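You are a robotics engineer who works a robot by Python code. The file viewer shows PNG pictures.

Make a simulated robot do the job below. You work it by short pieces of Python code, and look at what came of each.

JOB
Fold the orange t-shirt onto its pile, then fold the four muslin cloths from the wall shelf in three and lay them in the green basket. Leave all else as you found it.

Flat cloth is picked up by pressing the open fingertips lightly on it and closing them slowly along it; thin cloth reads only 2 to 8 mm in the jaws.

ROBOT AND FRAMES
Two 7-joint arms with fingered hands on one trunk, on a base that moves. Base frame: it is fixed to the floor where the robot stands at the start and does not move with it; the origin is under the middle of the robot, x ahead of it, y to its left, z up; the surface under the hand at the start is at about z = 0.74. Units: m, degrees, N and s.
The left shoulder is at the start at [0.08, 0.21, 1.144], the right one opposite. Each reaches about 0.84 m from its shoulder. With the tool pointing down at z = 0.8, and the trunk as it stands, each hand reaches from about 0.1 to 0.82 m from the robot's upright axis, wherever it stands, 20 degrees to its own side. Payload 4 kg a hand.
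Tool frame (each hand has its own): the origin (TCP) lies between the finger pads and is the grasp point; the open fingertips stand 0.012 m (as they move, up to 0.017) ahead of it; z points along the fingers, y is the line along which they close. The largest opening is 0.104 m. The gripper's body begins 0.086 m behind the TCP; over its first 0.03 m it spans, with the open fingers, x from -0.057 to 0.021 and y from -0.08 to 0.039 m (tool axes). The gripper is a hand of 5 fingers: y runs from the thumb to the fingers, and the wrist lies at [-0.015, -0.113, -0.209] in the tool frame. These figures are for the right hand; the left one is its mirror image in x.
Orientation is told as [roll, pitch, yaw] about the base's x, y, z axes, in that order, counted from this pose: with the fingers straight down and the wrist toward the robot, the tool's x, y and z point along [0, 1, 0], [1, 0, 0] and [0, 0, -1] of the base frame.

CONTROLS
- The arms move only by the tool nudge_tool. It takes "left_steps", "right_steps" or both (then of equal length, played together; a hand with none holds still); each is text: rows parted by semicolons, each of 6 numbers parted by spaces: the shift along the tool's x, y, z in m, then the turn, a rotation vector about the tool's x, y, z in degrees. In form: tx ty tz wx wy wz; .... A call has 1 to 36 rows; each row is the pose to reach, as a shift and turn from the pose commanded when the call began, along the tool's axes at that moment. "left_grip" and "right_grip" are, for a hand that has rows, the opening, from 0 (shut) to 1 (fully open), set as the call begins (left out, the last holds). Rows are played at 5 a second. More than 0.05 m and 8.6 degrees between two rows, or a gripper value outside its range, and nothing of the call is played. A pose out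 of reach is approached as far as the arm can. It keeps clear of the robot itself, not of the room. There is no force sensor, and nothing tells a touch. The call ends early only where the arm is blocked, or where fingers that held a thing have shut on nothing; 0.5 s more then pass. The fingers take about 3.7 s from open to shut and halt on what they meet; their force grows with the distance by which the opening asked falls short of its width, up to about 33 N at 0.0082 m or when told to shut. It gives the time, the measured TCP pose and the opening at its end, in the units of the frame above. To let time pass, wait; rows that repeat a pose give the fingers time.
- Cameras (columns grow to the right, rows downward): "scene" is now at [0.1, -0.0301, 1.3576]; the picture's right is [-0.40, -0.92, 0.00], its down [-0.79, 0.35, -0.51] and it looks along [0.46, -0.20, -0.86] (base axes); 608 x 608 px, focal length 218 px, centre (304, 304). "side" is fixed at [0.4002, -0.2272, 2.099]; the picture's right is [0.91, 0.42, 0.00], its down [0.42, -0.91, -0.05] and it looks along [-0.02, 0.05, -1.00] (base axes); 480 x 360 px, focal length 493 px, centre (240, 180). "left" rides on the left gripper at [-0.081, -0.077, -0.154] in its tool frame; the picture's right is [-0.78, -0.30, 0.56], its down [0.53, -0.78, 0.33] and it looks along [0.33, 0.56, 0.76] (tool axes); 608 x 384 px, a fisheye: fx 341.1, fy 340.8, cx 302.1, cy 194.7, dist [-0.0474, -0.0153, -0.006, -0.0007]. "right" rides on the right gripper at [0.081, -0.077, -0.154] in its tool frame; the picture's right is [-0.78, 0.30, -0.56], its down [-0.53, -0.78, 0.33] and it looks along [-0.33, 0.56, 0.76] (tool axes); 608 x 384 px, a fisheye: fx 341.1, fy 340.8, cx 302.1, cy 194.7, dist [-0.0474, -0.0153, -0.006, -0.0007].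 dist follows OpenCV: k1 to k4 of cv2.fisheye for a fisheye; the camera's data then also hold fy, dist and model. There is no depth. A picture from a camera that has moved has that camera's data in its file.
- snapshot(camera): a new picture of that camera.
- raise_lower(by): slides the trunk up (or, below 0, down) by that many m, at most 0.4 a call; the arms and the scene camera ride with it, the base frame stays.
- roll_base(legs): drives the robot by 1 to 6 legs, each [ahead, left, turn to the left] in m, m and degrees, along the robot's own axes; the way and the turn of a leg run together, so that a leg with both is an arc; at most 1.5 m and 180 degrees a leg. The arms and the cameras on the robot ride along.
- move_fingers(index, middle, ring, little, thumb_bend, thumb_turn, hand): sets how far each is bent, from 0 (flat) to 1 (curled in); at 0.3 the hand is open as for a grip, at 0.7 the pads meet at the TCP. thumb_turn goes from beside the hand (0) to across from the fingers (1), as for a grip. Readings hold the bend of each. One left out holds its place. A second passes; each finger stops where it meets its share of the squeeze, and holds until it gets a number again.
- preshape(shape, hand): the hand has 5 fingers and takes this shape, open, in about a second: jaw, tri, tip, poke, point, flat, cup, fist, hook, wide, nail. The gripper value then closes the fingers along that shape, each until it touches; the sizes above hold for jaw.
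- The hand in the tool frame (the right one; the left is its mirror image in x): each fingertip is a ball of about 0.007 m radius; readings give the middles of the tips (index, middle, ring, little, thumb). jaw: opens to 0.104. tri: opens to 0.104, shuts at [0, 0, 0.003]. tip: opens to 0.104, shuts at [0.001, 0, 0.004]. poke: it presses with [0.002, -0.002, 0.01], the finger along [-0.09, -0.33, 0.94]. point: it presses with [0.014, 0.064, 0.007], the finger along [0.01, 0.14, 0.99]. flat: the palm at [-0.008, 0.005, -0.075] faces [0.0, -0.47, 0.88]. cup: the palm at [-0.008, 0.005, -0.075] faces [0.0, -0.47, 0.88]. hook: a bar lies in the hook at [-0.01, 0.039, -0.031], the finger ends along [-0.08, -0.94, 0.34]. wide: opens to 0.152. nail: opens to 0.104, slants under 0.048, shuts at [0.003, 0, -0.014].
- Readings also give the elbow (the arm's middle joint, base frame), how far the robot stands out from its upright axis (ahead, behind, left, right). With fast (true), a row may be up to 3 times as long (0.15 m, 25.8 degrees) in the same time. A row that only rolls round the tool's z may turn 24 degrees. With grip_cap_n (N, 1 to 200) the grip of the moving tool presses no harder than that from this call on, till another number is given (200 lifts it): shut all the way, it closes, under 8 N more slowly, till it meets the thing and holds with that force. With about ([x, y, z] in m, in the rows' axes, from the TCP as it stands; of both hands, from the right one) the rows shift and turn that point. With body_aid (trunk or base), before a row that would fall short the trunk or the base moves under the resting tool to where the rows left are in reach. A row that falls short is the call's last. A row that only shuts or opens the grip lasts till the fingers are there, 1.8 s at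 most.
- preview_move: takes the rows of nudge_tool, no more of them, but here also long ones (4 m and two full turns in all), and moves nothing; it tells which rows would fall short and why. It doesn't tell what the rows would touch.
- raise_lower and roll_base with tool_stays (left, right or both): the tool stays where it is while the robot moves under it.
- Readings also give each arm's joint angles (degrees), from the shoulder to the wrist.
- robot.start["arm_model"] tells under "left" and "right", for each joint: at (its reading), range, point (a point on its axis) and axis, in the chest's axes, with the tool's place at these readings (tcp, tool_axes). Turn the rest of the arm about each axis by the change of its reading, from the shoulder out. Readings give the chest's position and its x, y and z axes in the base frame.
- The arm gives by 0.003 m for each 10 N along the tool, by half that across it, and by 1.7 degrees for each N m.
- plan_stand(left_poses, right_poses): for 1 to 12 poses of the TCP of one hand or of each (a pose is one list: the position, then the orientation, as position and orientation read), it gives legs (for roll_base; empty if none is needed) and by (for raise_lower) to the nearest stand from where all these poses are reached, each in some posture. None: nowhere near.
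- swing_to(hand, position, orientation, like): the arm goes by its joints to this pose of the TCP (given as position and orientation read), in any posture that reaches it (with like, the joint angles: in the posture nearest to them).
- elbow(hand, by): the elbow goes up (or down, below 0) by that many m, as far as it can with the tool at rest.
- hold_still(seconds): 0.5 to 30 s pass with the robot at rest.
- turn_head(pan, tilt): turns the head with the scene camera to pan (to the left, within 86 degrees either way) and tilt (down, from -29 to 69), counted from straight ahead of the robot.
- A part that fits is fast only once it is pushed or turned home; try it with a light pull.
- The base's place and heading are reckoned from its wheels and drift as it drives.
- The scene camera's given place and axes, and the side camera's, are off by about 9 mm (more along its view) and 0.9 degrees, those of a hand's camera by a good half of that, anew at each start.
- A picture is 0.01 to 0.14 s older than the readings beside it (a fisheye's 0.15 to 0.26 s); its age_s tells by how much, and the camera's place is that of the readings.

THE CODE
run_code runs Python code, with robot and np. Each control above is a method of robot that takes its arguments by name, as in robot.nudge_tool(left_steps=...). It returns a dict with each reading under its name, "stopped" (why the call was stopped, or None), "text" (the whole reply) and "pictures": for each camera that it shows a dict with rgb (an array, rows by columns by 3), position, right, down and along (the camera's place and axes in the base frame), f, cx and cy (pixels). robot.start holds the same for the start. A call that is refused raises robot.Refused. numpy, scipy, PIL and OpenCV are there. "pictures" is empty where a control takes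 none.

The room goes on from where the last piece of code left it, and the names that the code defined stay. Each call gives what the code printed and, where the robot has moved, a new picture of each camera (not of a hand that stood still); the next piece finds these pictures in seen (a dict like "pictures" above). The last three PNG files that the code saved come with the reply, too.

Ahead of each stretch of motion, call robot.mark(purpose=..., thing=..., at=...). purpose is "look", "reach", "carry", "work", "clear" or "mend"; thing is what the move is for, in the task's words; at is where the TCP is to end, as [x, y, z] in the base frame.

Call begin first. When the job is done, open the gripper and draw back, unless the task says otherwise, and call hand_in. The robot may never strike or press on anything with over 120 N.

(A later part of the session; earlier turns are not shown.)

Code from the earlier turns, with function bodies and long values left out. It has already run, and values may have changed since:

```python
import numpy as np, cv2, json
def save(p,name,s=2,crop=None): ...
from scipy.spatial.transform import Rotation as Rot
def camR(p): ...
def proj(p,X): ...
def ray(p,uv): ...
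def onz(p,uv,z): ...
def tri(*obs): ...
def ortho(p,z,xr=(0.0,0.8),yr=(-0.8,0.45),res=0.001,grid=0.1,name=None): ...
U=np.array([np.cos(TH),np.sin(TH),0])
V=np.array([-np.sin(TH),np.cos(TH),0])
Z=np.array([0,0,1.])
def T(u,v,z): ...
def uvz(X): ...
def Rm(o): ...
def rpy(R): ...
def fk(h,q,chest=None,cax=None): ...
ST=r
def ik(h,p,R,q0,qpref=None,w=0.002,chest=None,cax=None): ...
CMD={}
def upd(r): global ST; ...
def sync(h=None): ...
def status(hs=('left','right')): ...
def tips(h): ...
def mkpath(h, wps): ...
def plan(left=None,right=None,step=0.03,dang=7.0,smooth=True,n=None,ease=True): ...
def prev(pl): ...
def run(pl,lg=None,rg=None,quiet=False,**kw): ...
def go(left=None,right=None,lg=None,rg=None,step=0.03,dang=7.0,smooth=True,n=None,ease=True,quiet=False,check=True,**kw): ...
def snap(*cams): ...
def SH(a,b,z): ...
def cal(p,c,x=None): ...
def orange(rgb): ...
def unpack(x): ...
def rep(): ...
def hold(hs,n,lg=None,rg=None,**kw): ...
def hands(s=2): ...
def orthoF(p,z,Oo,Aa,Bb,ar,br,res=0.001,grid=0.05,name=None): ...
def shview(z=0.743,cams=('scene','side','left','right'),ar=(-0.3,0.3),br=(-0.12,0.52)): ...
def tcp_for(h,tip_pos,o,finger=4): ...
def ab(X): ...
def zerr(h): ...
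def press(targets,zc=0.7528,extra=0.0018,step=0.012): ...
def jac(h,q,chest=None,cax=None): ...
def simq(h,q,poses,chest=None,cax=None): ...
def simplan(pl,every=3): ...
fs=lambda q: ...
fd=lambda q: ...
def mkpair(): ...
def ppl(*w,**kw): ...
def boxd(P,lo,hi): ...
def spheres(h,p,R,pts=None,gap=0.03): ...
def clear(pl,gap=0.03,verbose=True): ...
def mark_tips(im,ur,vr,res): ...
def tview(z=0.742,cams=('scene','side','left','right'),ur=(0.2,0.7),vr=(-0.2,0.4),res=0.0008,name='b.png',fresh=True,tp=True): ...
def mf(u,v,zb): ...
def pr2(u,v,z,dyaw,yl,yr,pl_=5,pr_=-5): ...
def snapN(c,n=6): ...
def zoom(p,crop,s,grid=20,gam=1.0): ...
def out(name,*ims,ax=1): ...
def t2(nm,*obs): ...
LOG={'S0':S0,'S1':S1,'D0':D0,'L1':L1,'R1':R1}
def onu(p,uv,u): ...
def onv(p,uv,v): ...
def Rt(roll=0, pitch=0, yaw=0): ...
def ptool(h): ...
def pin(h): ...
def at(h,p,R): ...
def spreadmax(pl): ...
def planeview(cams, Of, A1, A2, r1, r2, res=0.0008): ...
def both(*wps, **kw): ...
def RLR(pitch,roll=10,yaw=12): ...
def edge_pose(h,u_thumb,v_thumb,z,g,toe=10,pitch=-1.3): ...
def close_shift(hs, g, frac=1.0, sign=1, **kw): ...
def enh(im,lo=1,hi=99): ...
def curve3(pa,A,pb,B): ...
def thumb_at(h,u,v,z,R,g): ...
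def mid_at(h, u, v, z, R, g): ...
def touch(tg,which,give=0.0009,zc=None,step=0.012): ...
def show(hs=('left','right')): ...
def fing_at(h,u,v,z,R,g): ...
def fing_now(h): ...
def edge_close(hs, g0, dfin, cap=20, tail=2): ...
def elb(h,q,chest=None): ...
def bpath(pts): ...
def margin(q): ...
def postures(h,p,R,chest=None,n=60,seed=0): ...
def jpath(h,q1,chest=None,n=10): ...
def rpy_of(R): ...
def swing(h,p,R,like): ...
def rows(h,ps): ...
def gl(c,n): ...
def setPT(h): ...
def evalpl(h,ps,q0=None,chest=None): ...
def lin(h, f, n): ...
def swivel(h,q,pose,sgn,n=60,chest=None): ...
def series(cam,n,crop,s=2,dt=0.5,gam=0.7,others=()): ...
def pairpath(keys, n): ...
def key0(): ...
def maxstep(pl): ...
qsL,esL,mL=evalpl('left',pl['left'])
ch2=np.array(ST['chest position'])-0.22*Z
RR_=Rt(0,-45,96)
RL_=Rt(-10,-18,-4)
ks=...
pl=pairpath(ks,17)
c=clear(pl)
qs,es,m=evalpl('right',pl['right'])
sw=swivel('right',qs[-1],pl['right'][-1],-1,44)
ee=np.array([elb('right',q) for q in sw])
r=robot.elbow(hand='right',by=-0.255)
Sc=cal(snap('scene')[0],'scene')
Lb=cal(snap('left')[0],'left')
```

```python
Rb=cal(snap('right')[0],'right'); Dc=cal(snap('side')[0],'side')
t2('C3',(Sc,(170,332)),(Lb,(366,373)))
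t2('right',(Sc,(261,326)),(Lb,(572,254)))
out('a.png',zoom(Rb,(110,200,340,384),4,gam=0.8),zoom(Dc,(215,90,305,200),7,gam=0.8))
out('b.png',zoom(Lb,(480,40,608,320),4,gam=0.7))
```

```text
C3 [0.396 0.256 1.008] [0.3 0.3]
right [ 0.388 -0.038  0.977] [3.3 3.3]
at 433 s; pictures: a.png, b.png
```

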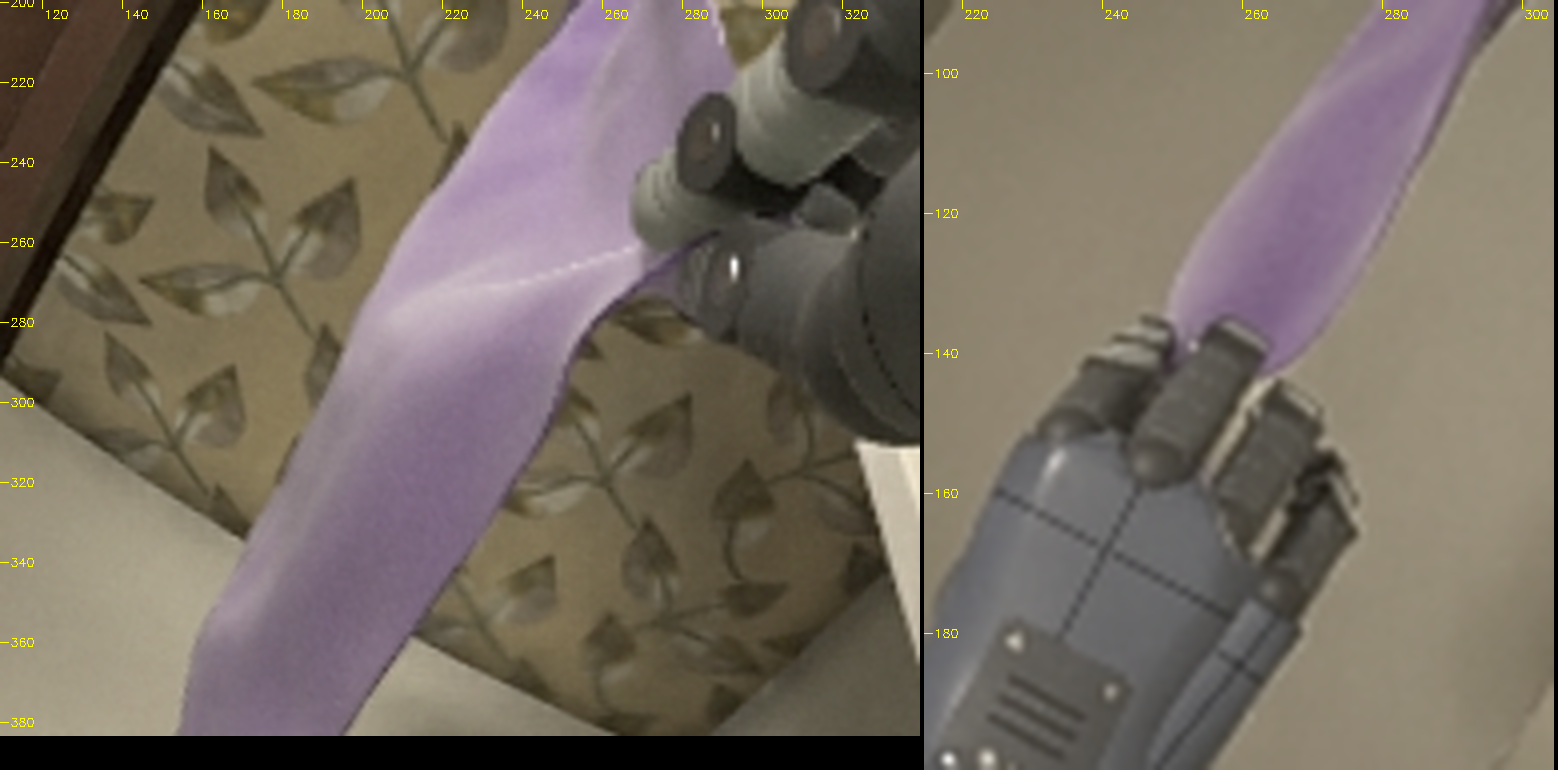

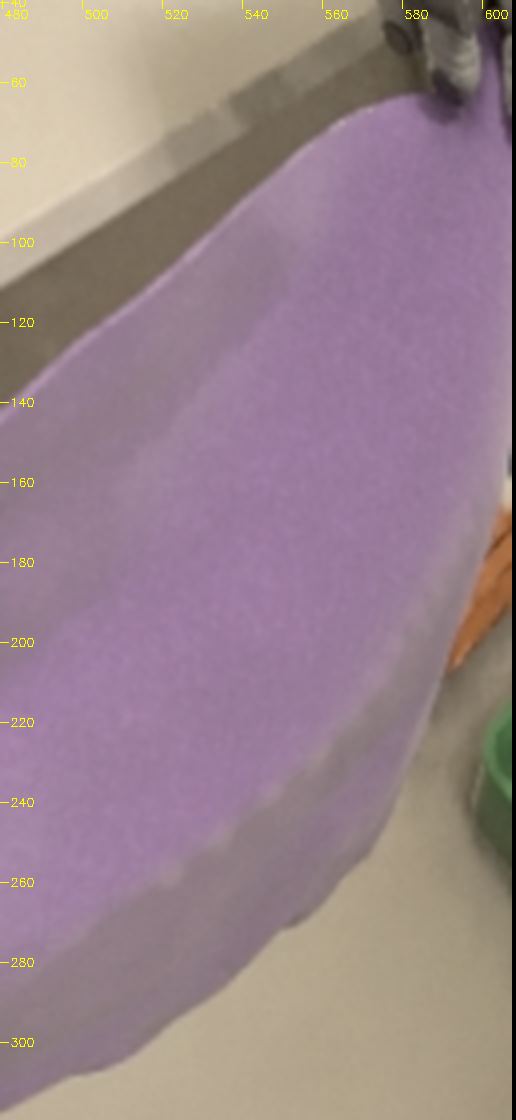

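```python
RR1=Rt(0,-42,98); RL1=Rt(-4,-22,0)
ks=[key0(),(1,T(0.185,0.052,1.10),V,0.28,RL1,RR1)]
pl=pairpath(ks,14); print(maxstep(pl)); prev(pl); c=clear(pl)
ch2=np.array(ST['chest position'])-0.22*Z
def drawpath(pts,vm,sp,RLs,RRs):
    return {'left':[at('left',T(u,vm+sp/2,z),RLs) for u,z in pts],'right':[at('right',T(u,vm-sp/2,z),RRs) for u,z in pts]}
pl2=drawpath([(0.2,0.875),(0.25,0.855),(0.3,0.835),(0.35,0.815),(0.40,0.805)],0.052,0.28,RL1,RR1)
for h in ('left','right'):
    qs,es,m=evalpl(h,pl[h]); print(h,round(m),np.round(qs[-1]),es[-1],es[:,1].min(),es[:,1].max())
    qs2,es2,m2=evalpl(h,pl2[h],qs[-1],ch2); print('   ',round(m2),np.round(qs2[-1]),es2[0],es2[-1])
    w=fk(h,qs[-1])[2][5]; w=w[0] if isinstance(w,(tuple,list)) else w; print('   wrist',uvz(w))
```

```text
[(np.float64(0.021), np.float64(0.8)), (np.float64(0.021), np.float64(0.3))]
preview 14 rows: every row is in reach
left end q [100. -27. -14. 126.  53. -97. -78.] joint margin 7 (j1,row 13)
right end q [  36.   -5.  -40.   97. -104.   95.   92.] joint margin 20 (j6,row 13)
{}
left 7 [100. -27. -14. 126.  53. -97. -78.] [-0.006 -0.072  1.183] -0.07215447648818 0.21578262637826567
    8 [ 72.  12. -67.  88.  38. -38. -27.] [-0.039 -0.069  0.969] [-0.074  0.145  0.928]
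   wrist [0.002 0.219 1.256]
right 20 [  36.   -5.  -40.   97. -104.   95.   92.] [-0.071 -0.327  1.146] -0.4000595459381577 -0.3265584541052743
    14 [ 23.  35. -38.  40. -77.  83.  72.] [-0.057 -0.295  0.931] [ 0.16  -0.374  0.969]
   wrist [ 0.227 -0.309  1.183]
at 436 s; pictures: scene, side
```

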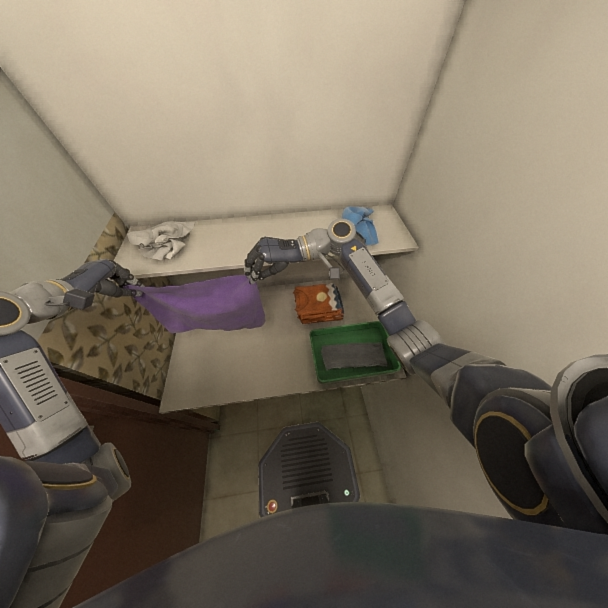

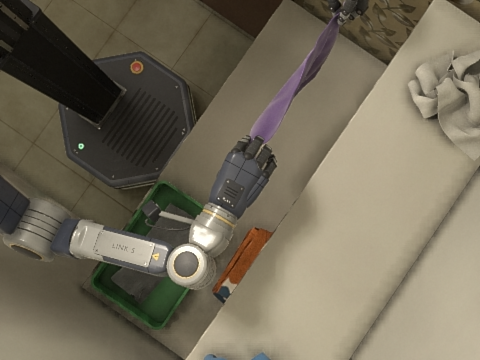

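```python
RL1=Rt(-4,-6,0)
ks=[key0(),(0.6,T(0.27,0.062,1.11),V,0.279,Rt(-6,-10,-2),Rt(0,-43,97)),(1,T(0.182,0.052,1.045),V,0.28,RL1,RR1)]
pl=pairpath(ks,17); print(maxstep(pl)); prev(pl); c=clear(pl)
pl2=drawpath([(0.2,0.825),(0.25,0.82),(0.3,0.815),(0.35,0.81),(0.40,0.805)],0.052,0.28,RL1,RR1)
ok=True
for h in ('left','right'):
    qs,es,m=evalpl(h,pl[h]); print(h,round(m),np.round(qs[-1]),es[-1],es[:,1].min(),es[:,1].max())
    qs2,es2,m2=evalpl(h,pl2[h],qs[-1],ch2); print('   ',round(m2),np.round(qs2[-1]),es2[0],es2[-1])
    ok&=min(m,m2)>8
if ok and c>0.02:
    robot.mark(purpose='carry',thing='purple muslin cloth',at=list(map(float,pl2['right'][-1][0])))
    r=run(pl)
    r=robot.raise_lower(by=-0.22); upd(r); sync(); status()
    hands()
```

```text
[(np.float64(0.02), np.float64(1.1)), (np.float64(0.02), np.float64(0.3))]
preview 17 rows: every row is in reach
left end q [ 94. -25. -22. 122.  33. -90. -70.] joint margin 13 (j1,row 16)
right end q [  36.   -6.  -39.   88. -106.   94.   82.] joint margin 21 (j6,row 16)
{}
left 13 [ 94. -25. -22. 122.  33. -90. -70.] [-0.025 -0.064  1.178] -0.06404421615239969 0.21828549856258397
    18 [ 60.  31. -71.  85.  32. -52.   1.] [-0.059 -0.044  0.954] [-0.03   0.236  0.963]
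right 21 [  36.   -6.  -39.   88. -106.   94.   82.] [-0.076 -0.323  1.147] -0.3983780614917932 -0.3225827709916374
    16 [ 23.  35. -37.  40. -78.  83.  72.] [-0.057 -0.295  0.931] [ 0.159 -0.373  0.969]
t 442.0 stopped None chest z 1.4428
left pos [0.212 0.156 1.05 ] err mm [-0.5 -0.7 -0.9] rpy [-4.1, -6.0, -9.6] gap 0.0 elbow uvz [-0.036 -0.062  1.176] q [89.5, -23.9, -19.0, 122.2, 34.3, -88.5, -68.7]
right pos [ 0.161 -0.12   1.049] err mm [ 0.4 -1.9  0.1] rpy [0.0, -42.1, 88.2] gap 0.0 elbow uvz [-0.076 -0.325  1.147] q [35.8, -6.5, -38.4, 87.8, -105.5, 93.7, 81.8]
t 445.4 stopped None chest z 1.2234
left pos [0.213 0.156 0.831] err mm [0. 0. 0.] rpy [-4.1, -6.0, -9.6] gap 0.0 elbow uvz [-0.036 -0.061  0.956] q [89.2, -23.7, -19.0, 122.2, 34.3, -88.4, -68.4]
right pos [ 0.16  -0.12   0.829] err mm [0. 0. 0.] rpy [0.0, -42.1, 88.2] gap 0.0 elbow uvz [-0.078 -0.324  0.927] q [35.5, -6.6, -38.1, 87.8, -105.6, 93.8, 81.7]
at 446 s; pictures: scene, right, left, side, a.png
```

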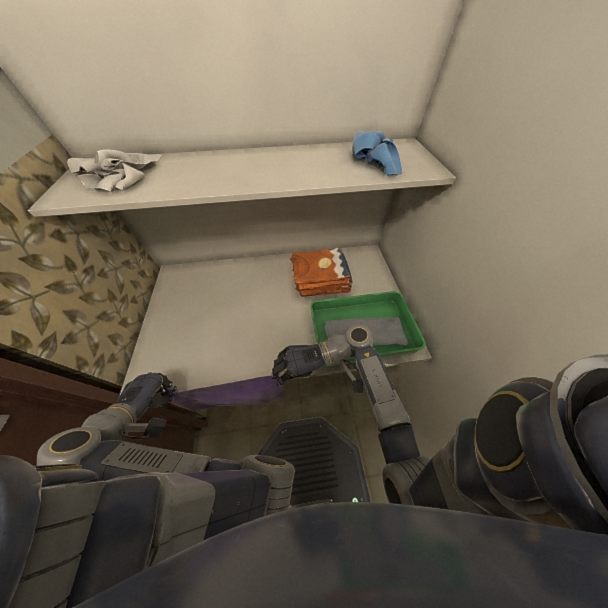

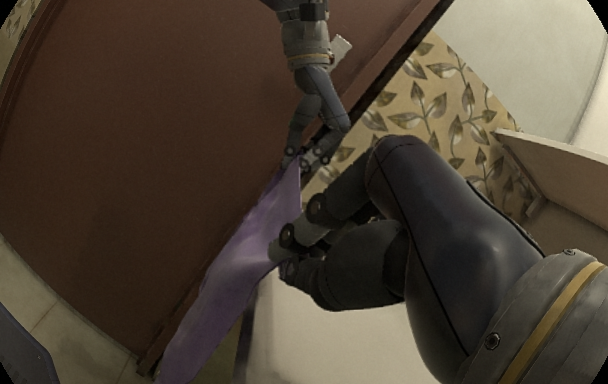

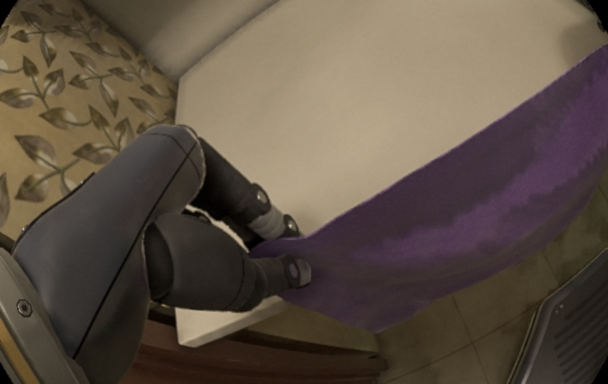

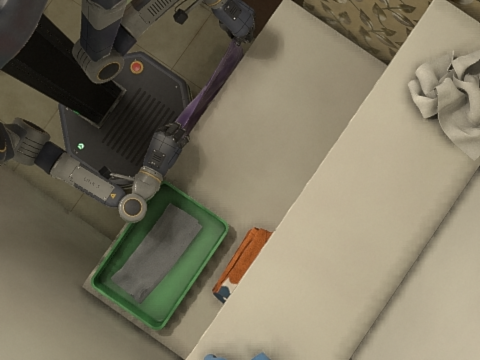

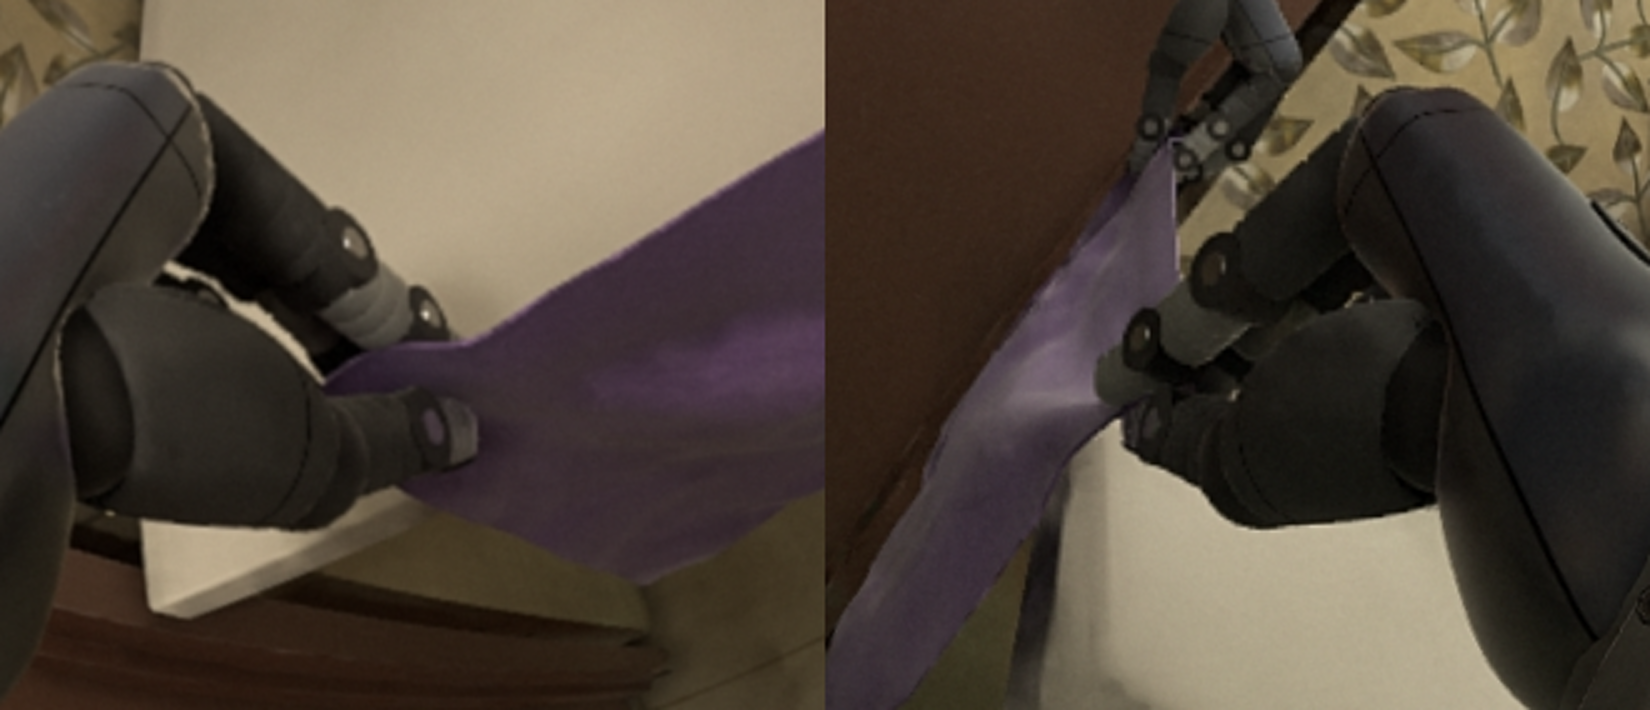

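```python
RR2=Rt(0,-36,94); RL2=Rt(-4,0,0)
pl=plan(left=[at('left',T(0.29,0.192,0.805),RL2),at('left',T(0.385,0.191,0.785),RL2)],right=[at('right',T(0.295,-0.088,0.812),Rt(0,-39,96)),at('right',T(0.402,-0.087,0.80),RR2)],step=0.017)
prev(pl); c=clear(pl)
if c>0.015:
    r=run(pl)
    tview(0.743,cams=('scene','side'),ur=(0.12,0.5),vr=(-0.2,0.3))
```

```text
preview 15 rows: every row is in reach
left end q [ 67.  17. -53.  88.  26. -64. -14.] joint margin 19 (j1,row 0)
right end q [  8.  41. -39.  36. -78.  75.  75.] joint margin 23 (j6,row 0)
{'pile': (0.049, 'right', 'wrist', 14), 'basket': (0.049, 'right', 'thumb', 14)}
t 451.9 stopped None chest z 1.2233
left pos [0.414 0.121 0.79 ] err mm [ 0.3 -0.4 -0.4] rpy [-3.9, -0.1, -9.9] gap 0.0 elbow uvz [-0.014  0.149  0.932] q [67.2, 16.2, -51.6, 89.1, 26.0, -64.0, -15.4]
right pos [ 0.379 -0.152  0.804] err mm [1.2 1.2 0.6] rpy [-0.2, -36.4, 84.6] gap 0.0 elbow uvz [ 0.147 -0.382  0.984] q [8.1, 40.0, -38.3, 36.7, -78.1, 75.3, 74.6]
at 452 s; pictures: scene, right, left, side, b.png
```

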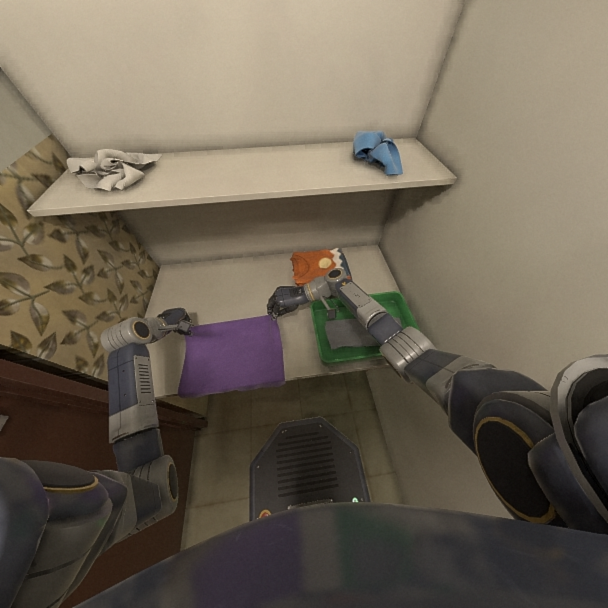

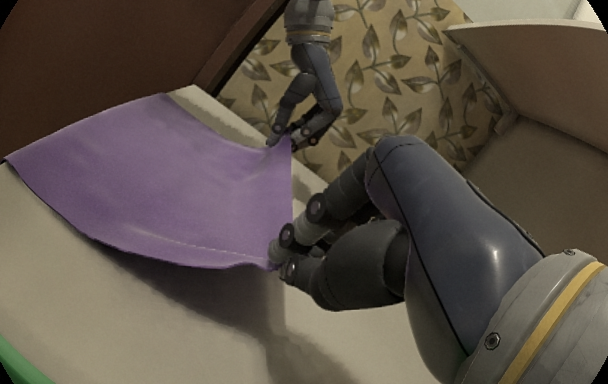

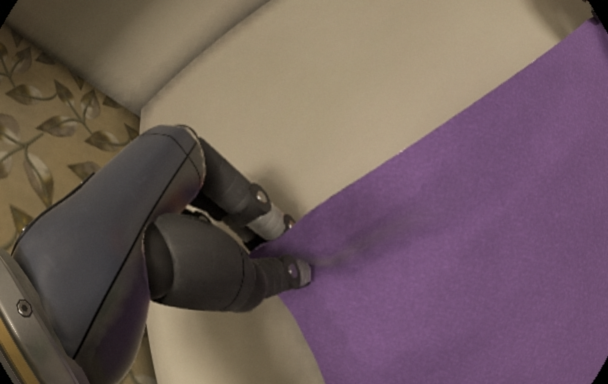

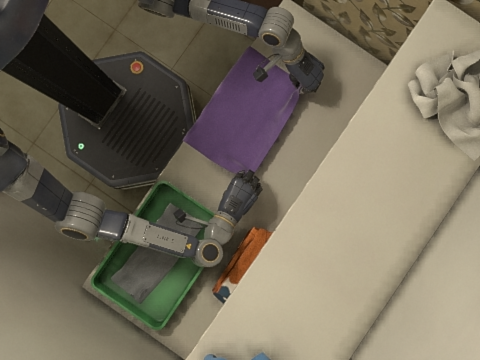

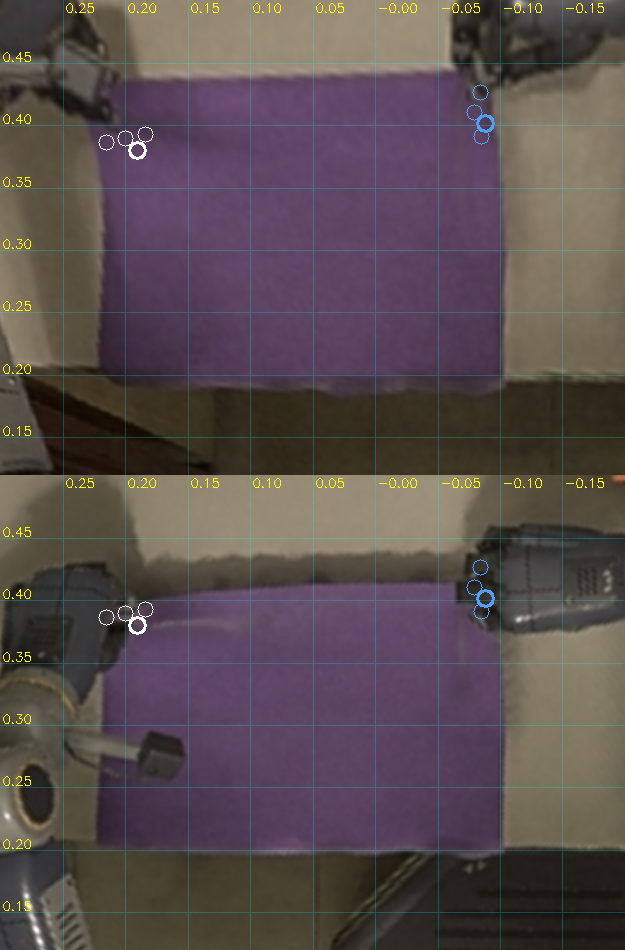

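```python
for hd in (10,20,30,40):
  for pt in (-45,-55,-62):
    R_=Rt(0,pt,hd); tg=fing_at('left',0.212,-0.08,0.748,R_,0.42)
    ps=plan(left=[(T(0.33,0.17,0.84),Rt(0,-10,0)),(T(0.19,0.03,0.82),Rt(0,(pt-10)/2,hd/2)),(tg[0]-0.04*U+0.015*Z,R_),tg],step=0.03)['left']
    qs,es,m=evalpl('left',ps)
    pp=postures('left',*tg,None,25)
    print(hd,pt,'path margin',round(m),np.round(qs[-1]),np.round(es[-1],2),'| best',(np.round(pp[0]),round(margin(pp[0])),np.round(elb('left',pp[0]),2)) if pp else None)
```

```text
10 -45 path margin -4 [  70.  -58.  -12.   71.  124.  -66. -174.] [-0.12 -0.17  1.08] | best (array([  4., -30., -44.,  71.,  52.,  64., -51.]), 36, array([-0.19,  0.08,  0.97]))
10 -55 path margin -6 [  72.  -50.  -10.   57.  124.  -81. -178.] [-0.1  -0.15  1.04] | best (array([  5., -23., -50.,  57.,  50.,  79., -43.]), 36, array([-0.16,  0.08,  0.95]))
10 -62 path margin -9 [  74.  -43.  -11.   46.  124.  -91. -181.] [-0.09 -0.13  1.02] | best (array([ 11., -18., -61.,  46.,  50.,  89., -39.]), 26, array([-0.13,  0.08,  0.94]))
20 -45 path margin -12 [  74.  -59.  -14.   65.  134.  -69. -184.] [-0.11 -0.18  1.09] | best (array([ 15., -26., -59.,  65.,  62.,  76., -55.]), 39, array([-0.17,  0.06,  0.96]))
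20 -55 path margin -14 [  76.  -51.  -13.   51.  132.  -84. -186.] [-0.09 -0.16  1.05] | best (array([ 22., -19., -73.,  51.,  62.,  90., -48.]), 25, array([-0.13,  0.06,  0.94]))
20 -62 path margin -17 [  78.  -43.  -14.   39.  131.  -95. -189.] [-0.08 -0.14  1.02] | best (array([  37.,  -17.,  -88.,   39., -121.,  -98.,  138.]), 17, array([-0.11,  0.04,  0.94]))
30 -45 path margin -6 [-36.   7. -60.  58. 121. 114. -54.] [0.   0.08 0.92] | best (array([  37.,  -32.,  -68.,   58., -126.,  -80.,  128.]), 34, array([-0.17, -0.01,  0.97]))
30 -55 path margin -22 [  81.  -50.  -16.   42.  140.  -89. -194.] [-0.07 -0.16  1.05] | best (array([  49.,  -30.,  -73.,   42., -138.,  -90.,  138.]), 25, array([-0.14, -0.02,  0.97]))
30 -62 path margin -25 [  84.  -42.  -17.   28.  138. -101. -197.] [-0.06 -0.14  1.01] | best (array([ 82., -42., -20.,  28., -38., 100., -18.]), 15, array([-0.06, -0.13,  1.01]))
40 -45 path margin 6 [ 55. -37. -71.  50.  47.  85. -49.] [-0.15 -0.06  0.99] | best (array([ 52., -27., -92.,  50.,  70.,  94., -54.]), 21, array([-0.12, -0.01,  0.95]))
40 -55 path margin 5 [ 72. -40. -56.  32.  13.  94. -33.] [-0.11 -0.11  1.  ] | best (array([ 73., -41., -55.,  32.,  12.,  94., -33.]), 21, array([-0.1 , -0.11,  1.  ]))
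40 -62 path margin -33 [  91.  -38.  -26.   13.  147. -110. -205.] [-0.03 -0.12  1.  ] | best (array([ 88., -36., -46.,  13., -12., 109., -28.]), 6, array([-0.05, -0.11,  0.99]))
at 452 s; pictures: none, as the robot has not moved
```

```python
def search(h,vias,tail,N=120,sp=0.03,sa=18,seed=1,vlim=(-0.47,0.27),q0=None,chest=None,start=None,extra=None):
    rs=np.random.RandomState(seed); best=[]
    sv=CMD[h]
    if start is not None: CMD[h]=start
    try:
      cur=np.zeros((len(vias),6)); cb=-1e9
      for i in range(N):
        sc=1 if i<N*0.6 else 0.4
        x=(cur if i>=N*0.6 else 0)+sc*rs.randn(len(vias),6)*np.array([sp]*3+[sa]*3)*(i>0)
        x[:,2]=np.abs(x[:,2])
        Wp=[(p+x[k,0]*U+x[k,1]*V+x[k,2]*Z,Rot.from_rotvec(np.radians(x[k,3:])).as_matrix()@R) for k,(p,R) in enumerate(vias)]+list(tail)
        ps=plan(**{h:Wp},step=0.035,dang=8)[h]
        qs,es,m=evalpl(h,ps+(extra or []),q0,chest)
        dq=np.abs(np.diff(np.array(qs),axis=0)).max()
        viol=max(0,vlim[0]-es[:,1].min())+max(0,es[:,1].max()-vlim[1])
        c=min(m,28)-1000*viol-0.25*np.linalg.norm(x[:,3:])-40*np.linalg.norm(x[:,:3])-max(0,dq-16)
        best.append((c,m,dq,x,Wp,qs,es))
        if c>cb: cb=c; cur=x
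    finally: CMD[h]=sv
    best.sort(key=lambda b:-b[0])
    for b in best[:3]: print(round(b[0],1),'margin',round(b[1]),'dq',round(b[2]),np.round(b[3],2).tolist(),np.round(b[5][-1]),np.round(b[6][-1],2),'ev',b[6][:,1].min().round(3),b[6][:,1].max().round(3))
    return best[0][4]
RC=Rt(0,-56,24)
tg=fing_at('left',0.212,-0.08,0.748,RC,0.42)
pre=(tg[0]-0.045*U+0.012*Z,RC)
import time; t0=time.time()
Wl=search('left',[(T(0.33,0.16,0.85),Rt(0,-12,0)),(T(0.20,0.03,0.83),Rt(0,-35,10))],[pre],extra=[tg],N=150)
print(time.time()-t0)
```

```text
13.6 margin 22 dq 16 [[-0.03, 0.01, 0.03, 10.91, -6.05, 14.79], [0.08, 0.02, 0.01, 3.37, -1.94, -3.62]] [ 43. -31. -61.  46.  32.  84. -39.] [-0.16 -0.02  0.97] ev -0.086 0.117
9.0 margin 20 dq 17 [[-0.02, 0.01, 0.01, 11.53, 2.05, 17.26], [0.06, 0.01, 0.02, 15.93, -7.1, -15.36]] [ 44. -32. -60.  46.  31.  84. -38.] [-0.16 -0.02  0.97] ev -0.066 0.12
8.4 margin 24 dq 22 [[-0.0, -0.0, 0.02, 1.0, -1.67, 19.11], [0.06, 0.0, 0.01, 9.97, -11.03, -11.92]] [ 39. -28. -68.  46.  42.  87. -42.] [-0.15  0.    0.96] ev -0.069 0.124
12.082885503768921
at 452 s; pictures: none, as the robot has not moved
```

```python
robot.mark(purpose='reach',thing='purple muslin cloth',at=list(map(float,tg[0])))
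p,R=CMD['left']
pl=plan(left=[(p+0.025*Z,R)]+Wl,step=0.03,dang=7.5)
ps=[(p,R)]*3+pl['left']
qs,es,m=evalpl('left',ps); print(len(ps),m,np.round(qs[-1])); prev({'left':ps}); c=clear({'left':ps})
print([tuple(np.round(uvz(p+R@np.array([0,-0.03,0.004])),3)) for p,R in ps[-8:]])
```

```text
22 22.092216890354905 [ 35. -36. -55.  49.  31.  88. -38.]
preview 22 rows: every row is in reach
left end q [ 35. -36. -55.  49.  31.  88. -38.] joint margin 22 (j2,row 14)
{'pile': (0.049, 'right', 'wrist', 21), 'basket': (0.049, 'right', 'thumb', 21)}
[(np.float64(0.237), np.float64(0.011), np.float64(0.8)), (np.float64(0.225), np.float64(-0.01), np.float64(0.787)), (np.float64(0.211), np.float64(-0.029), np.float64(0.774)), (np.float64(0.197), np.float64(-0.046), np.float64(0.761)), (np.float64(0.182), np.float64(-0.062), np.float64(0.748)), (np.float64(0.167), np.float64(-0.075), np.float64(0.735)), (np.float64(0.152), np.float64(-0.086), np.float64(0.722)), (np.float64(0.138), np.float64(-0.096), np.float64(0.711))]
at 453 s; pictures: scene, side
```

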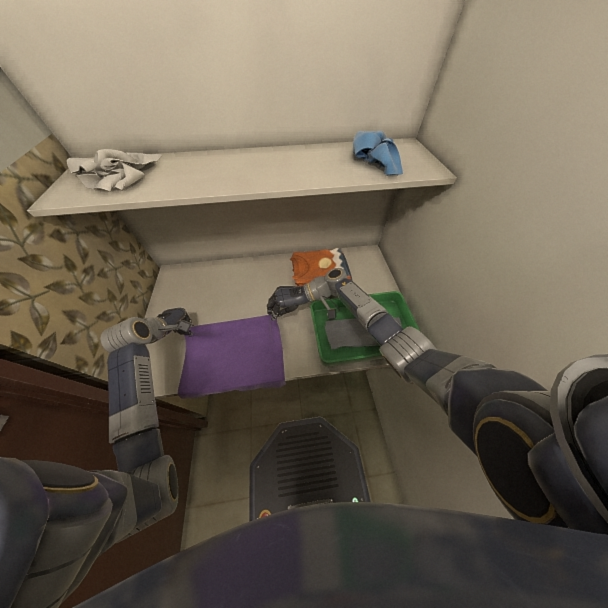

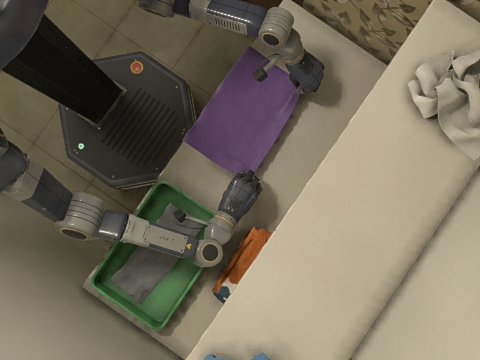

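```python
n=len(ps)
bump={n-6:0.005,n-5:0.01,n-4:0.012,n-3:0.010,n-2:0.005}
ps=[(p+bump.get(i,0)*Z,R) for i,(p,R) in enumerate(ps)]
r=run({'left':ps},lg=0.42); show(('left',))
Lb=cal(snapN('left',3),'left')
out('a.png',zoom(Lb,(130,60,530,360),3,gam=0.6))
tview(0.743,cams=('scene','side'),ur=(0.12,0.5),vr=(-0.2,0.3))
```

```text
t 461.8 stopped None chest z 1.2231
left pos [ 0.132 -0.114  0.737] err mm [-0.8  0.1 -1.1] rpy [0.1, -56.0, 14.1] gap 0.0445 elbow uvz [-0.164  0.034  0.959] q [25.1, -26.9, -69.3, 49.4, -126.1, -94.7, 134.5]
left gap 0.0445 zerr -0.0011 [[0.1696, -0.0879, 0.7587], [0.1624, -0.0726, 0.7584], [0.1528, -0.0583, 0.7614], [0.14, -0.0488, 0.77], [0.1362, -0.096, 0.71]]
at 462 s; pictures: scene, left, side, a.png, b.png
```

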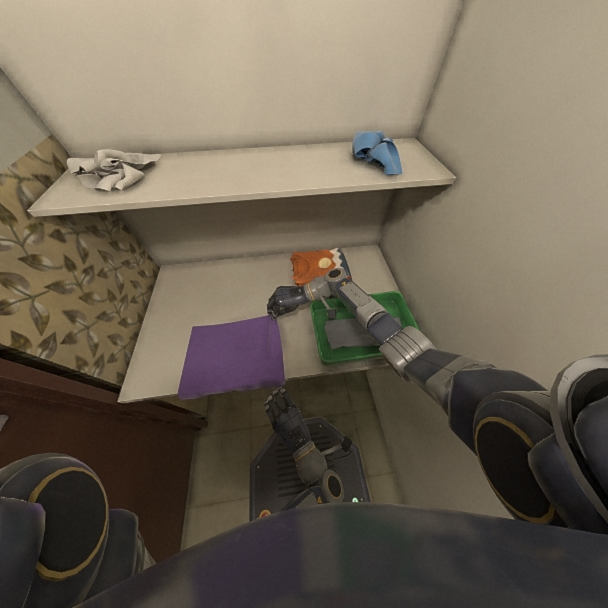

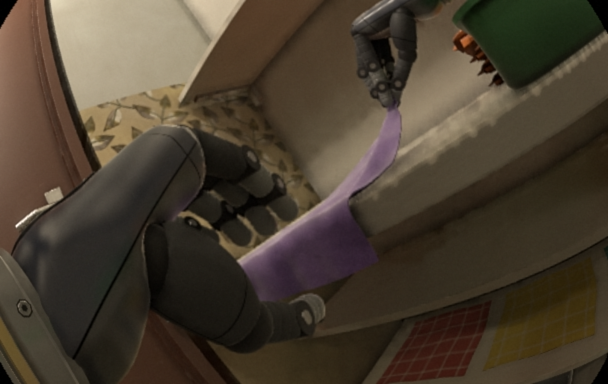

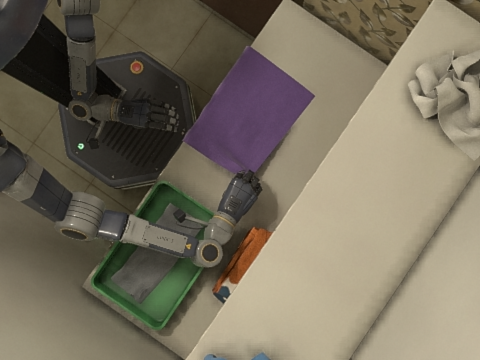

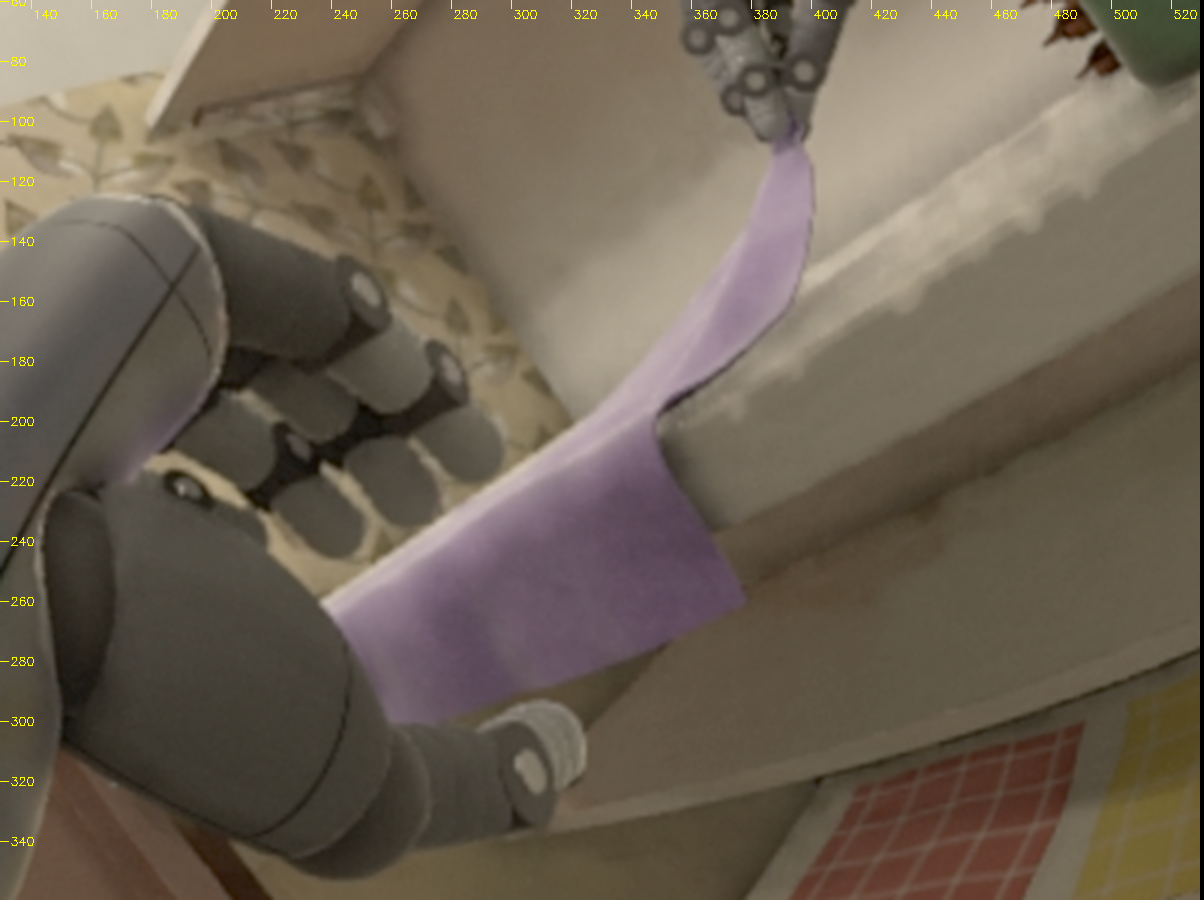

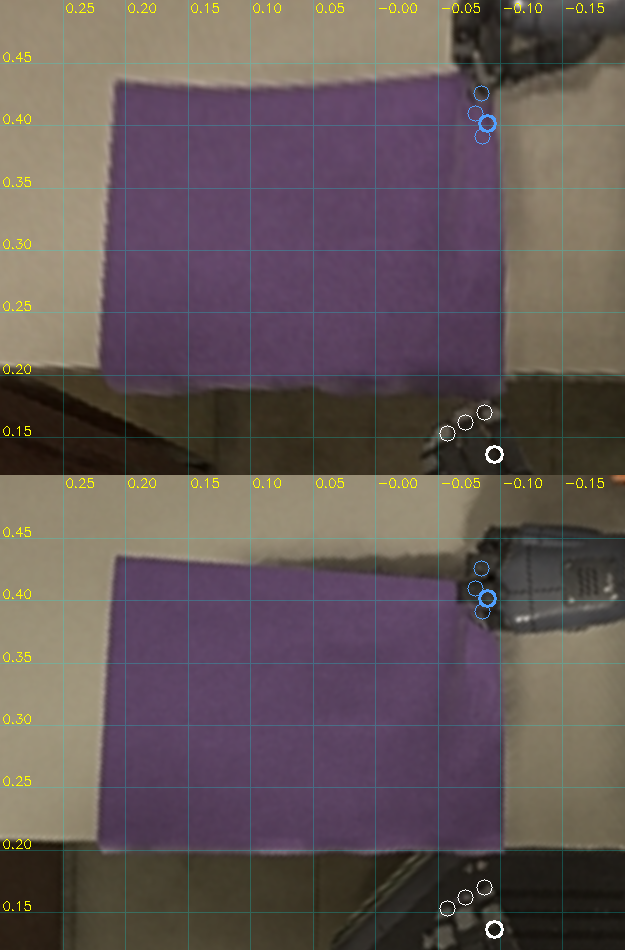

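```python
for nm,px in (('corner',(378,260)),('mid',(360,228)),('bend',(347,203)),('top',(352,195))):
    print(nm,[tuple(np.round(uvz(onv(Lb,px,v)),3)) for v in (-0.103,)],[tuple(np.round(uvz(onu(Lb,px,u)),3)) for u in (0.196,)])
for nm,px in (('under',(370,237)),('under2',(470,188)),('topedge',(356,204)),('topedge2',(450,150)),('hem',(300,292)),('hem2',(340,277))):
    print(nm,[tuple(np.round(uvz(onu(Lb,px,u)),3)) for u in (0.196,0.202)])
print(uvz(Lb['position']))
```

```text
corner [(np.float64(0.198), np.float64(-0.103), np.float64(0.705))] [(np.float64(0.196), np.float64(-0.105), np.float64(0.705))]
mid [(np.float64(0.201), np.float64(-0.103), np.float64(0.728))] [(np.float64(0.196), np.float64(-0.107), np.float64(0.729))]
bend [(np.float64(0.204), np.float64(-0.103), np.float64(0.746))] [(np.float64(0.196), np.float64(-0.109), np.float64(0.747))]
top [(np.float64(0.214), np.float64(-0.103), np.float64(0.748))] [(np.float64(0.196), np.float64(-0.116), np.float64(0.749))]
under [(np.float64(0.196), np.float64(-0.109), np.float64(0.721)), (np.float64(0.202), np.float64(-0.105), np.float64(0.72))]
under2 [(np.float64(0.196), np.float64(-0.181), np.float64(0.72)), (np.float64(0.202), np.float64(-0.179), np.float64(0.718))]
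topedge [(np.float64(0.196), np.float64(-0.115), np.float64(0.743)), (np.float64(0.202), np.float64(-0.11), np.float64(0.743))]
topedge2 [(np.float64(0.196), np.float64(-0.182), np.float64(0.742)), (np.float64(0.202), np.float64(-0.18), np.float64(0.741))]
hem [(np.float64(0.196), np.float64(-0.02), np.float64(0.704)), (np.float64(0.202), np.float64(-0.012), np.float64(0.702))]
hem2 [(np.float64(0.196), np.float64(-0.068), np.float64(0.704)), (np.float64(0.202), np.float64(-0.062), np.float64(0.702))]
[ 0.033 -0.235  0.761]
at 462 s; pictures: none, as the robot has not moved
```

```python
p,R=CMD['right']
pl=plan(right=[(p+0.021*U-0.006*Z,R)],n=4); prev(pl); clear(pl)
r=run(pl)
Lb=cal(snapN('left',3),'left')
out('a.png',zoom(Lb,(200,120,460,330),4,gam=0.6))
tview(0.743,cams=('scene','side'),ur=(0.12,0.5),vr=(-0.2,0.3))
```

```text
preview 4 rows: every row is in reach
right end q [  3.  46. -36.  24. -75.  76.  69.] joint margin 22 (j4,row 3)
{'pile': (0.031, 'right', 'wrist', 3), 'basket': (0.044, 'right', 'thumb', 3)}
t 462.9 stopped None chest z 1.2231
right pos [ 0.398 -0.156  0.799] err mm [0.3 0.9 0.7] rpy [-0.1, -36.0, 84.6] gap 0.0 elbow uvz [ 0.173 -0.368  1.003] q [3.4, 45.9, -36.7, 24.8, -75.2, 76.4, 69.6]
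at 463 s; pictures: scene, right, side, a.png, b.png
```

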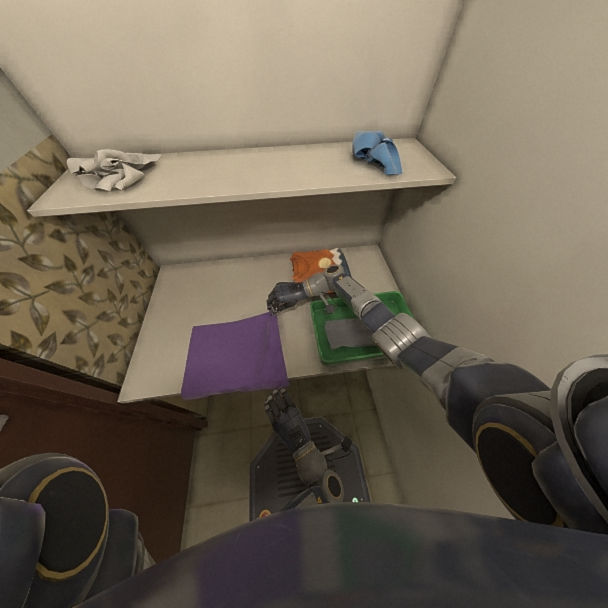

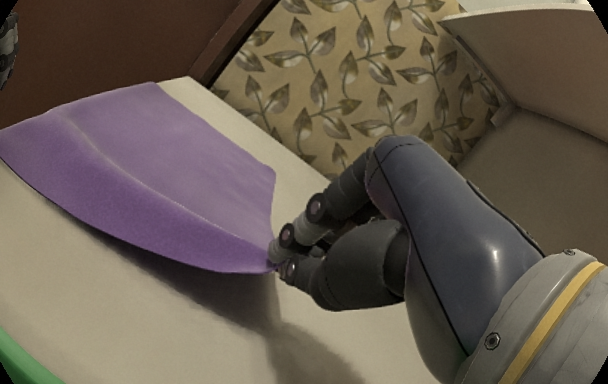

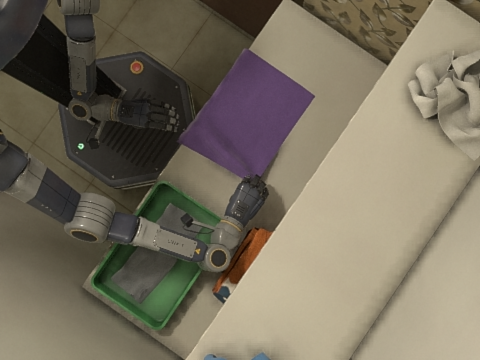

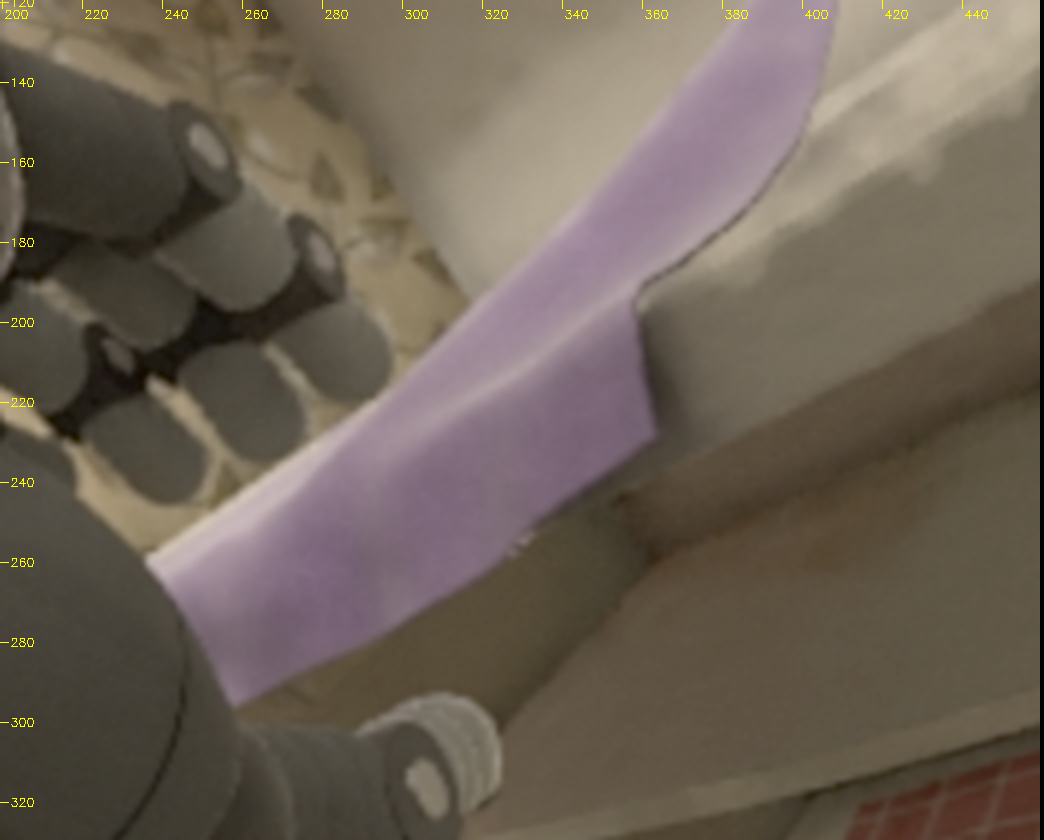

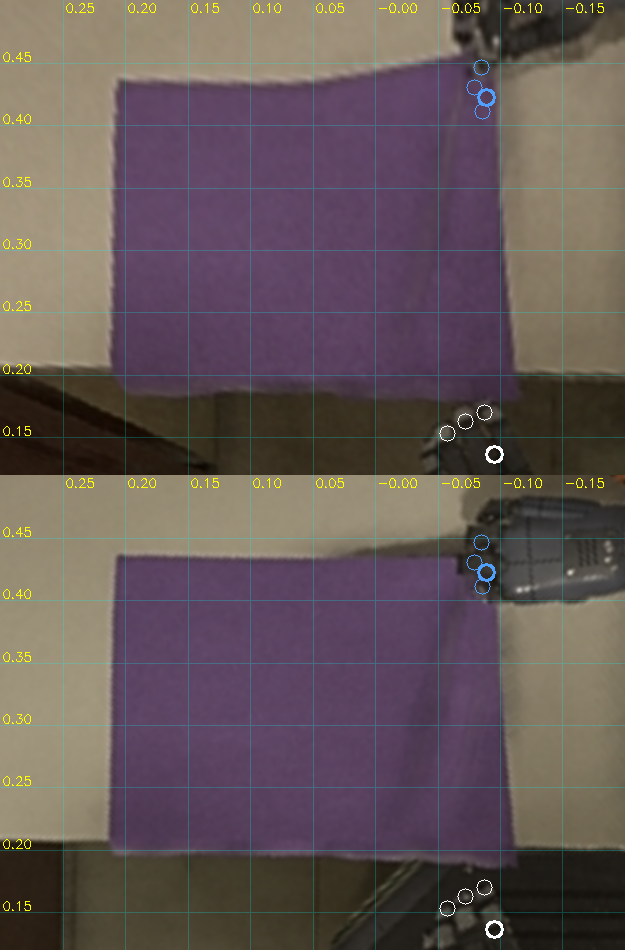

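```python
def thumb_close(tg,g0,cap=15,tail=3):
    # tg[h]=(u,v,z) where the thumb ends; it goes there on a straight line while the hand shuts
    n=int(np.ceil(g0*3.7/0.2)); pl={}
    for h,e in tg.items():
        p,R=CMD[h]; s=uvz(p+R@np.array([0,-(0.0075+0.052*g0),0.004])); e=np.array(e)
        b=p-thumb_at(h,*s,R,g0)[0]
        pl[h]=[(thumb_at(h,*(s+(e-s)*min(1,k/n)),R,g0*(1-min(1,k/n)))[0]+b*(1-min(1,k/n)),R) for k in range(1,n+1+tail)]
    return run(pl,lg=0 if 'left' in tg else None,rg=0 if 'right' in tg else None,grip_cap_n=cap,quiet=True)
pl=plan(left=[thumb_at('left',0.1935,-0.095,0.7065,RC,0.42)],step=0.016); prev(pl); clear(pl)
r=run(pl); show(('left',))
Lb=cal(snapN('left',2),'left')
out('a.png',zoom(Lb,(200,150,440,350),4,gam=0.6))
```

```text
preview 5 rows: every row is in reach
left end q [  35.  -23.  -75.   49. -126.  -88.  133.] joint margin 22 (j6,row 0)
{'table': (0.036, 'left', 'thumb', 4), 'pile': (0.031, 'right', 'wrist', 0), 'basket': (0.044, 'right', 'thumb', 4)}
t 464.8 stopped None chest z 1.2231
left pos [ 0.187 -0.123  0.731] err mm [-1.1 -0.1 -1.4] rpy [0.2, -55.9, 14.1] gap 0.0445 elbow uvz [-0.136  0.026  0.948] q [34.3, -22.3, -75.3, 48.6, -125.2, -89.0, 133.3]
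left gap 0.0445 zerr -0.0014 [[0.2256, -0.0871, 0.753], [0.2184, -0.0718, 0.7527], [0.2088, -0.0575, 0.7557], [0.196, -0.0481, 0.7643], [0.1921, -0.0952, 0.7043]]
at 465 s; pictures: scene, left, side, a.png
```

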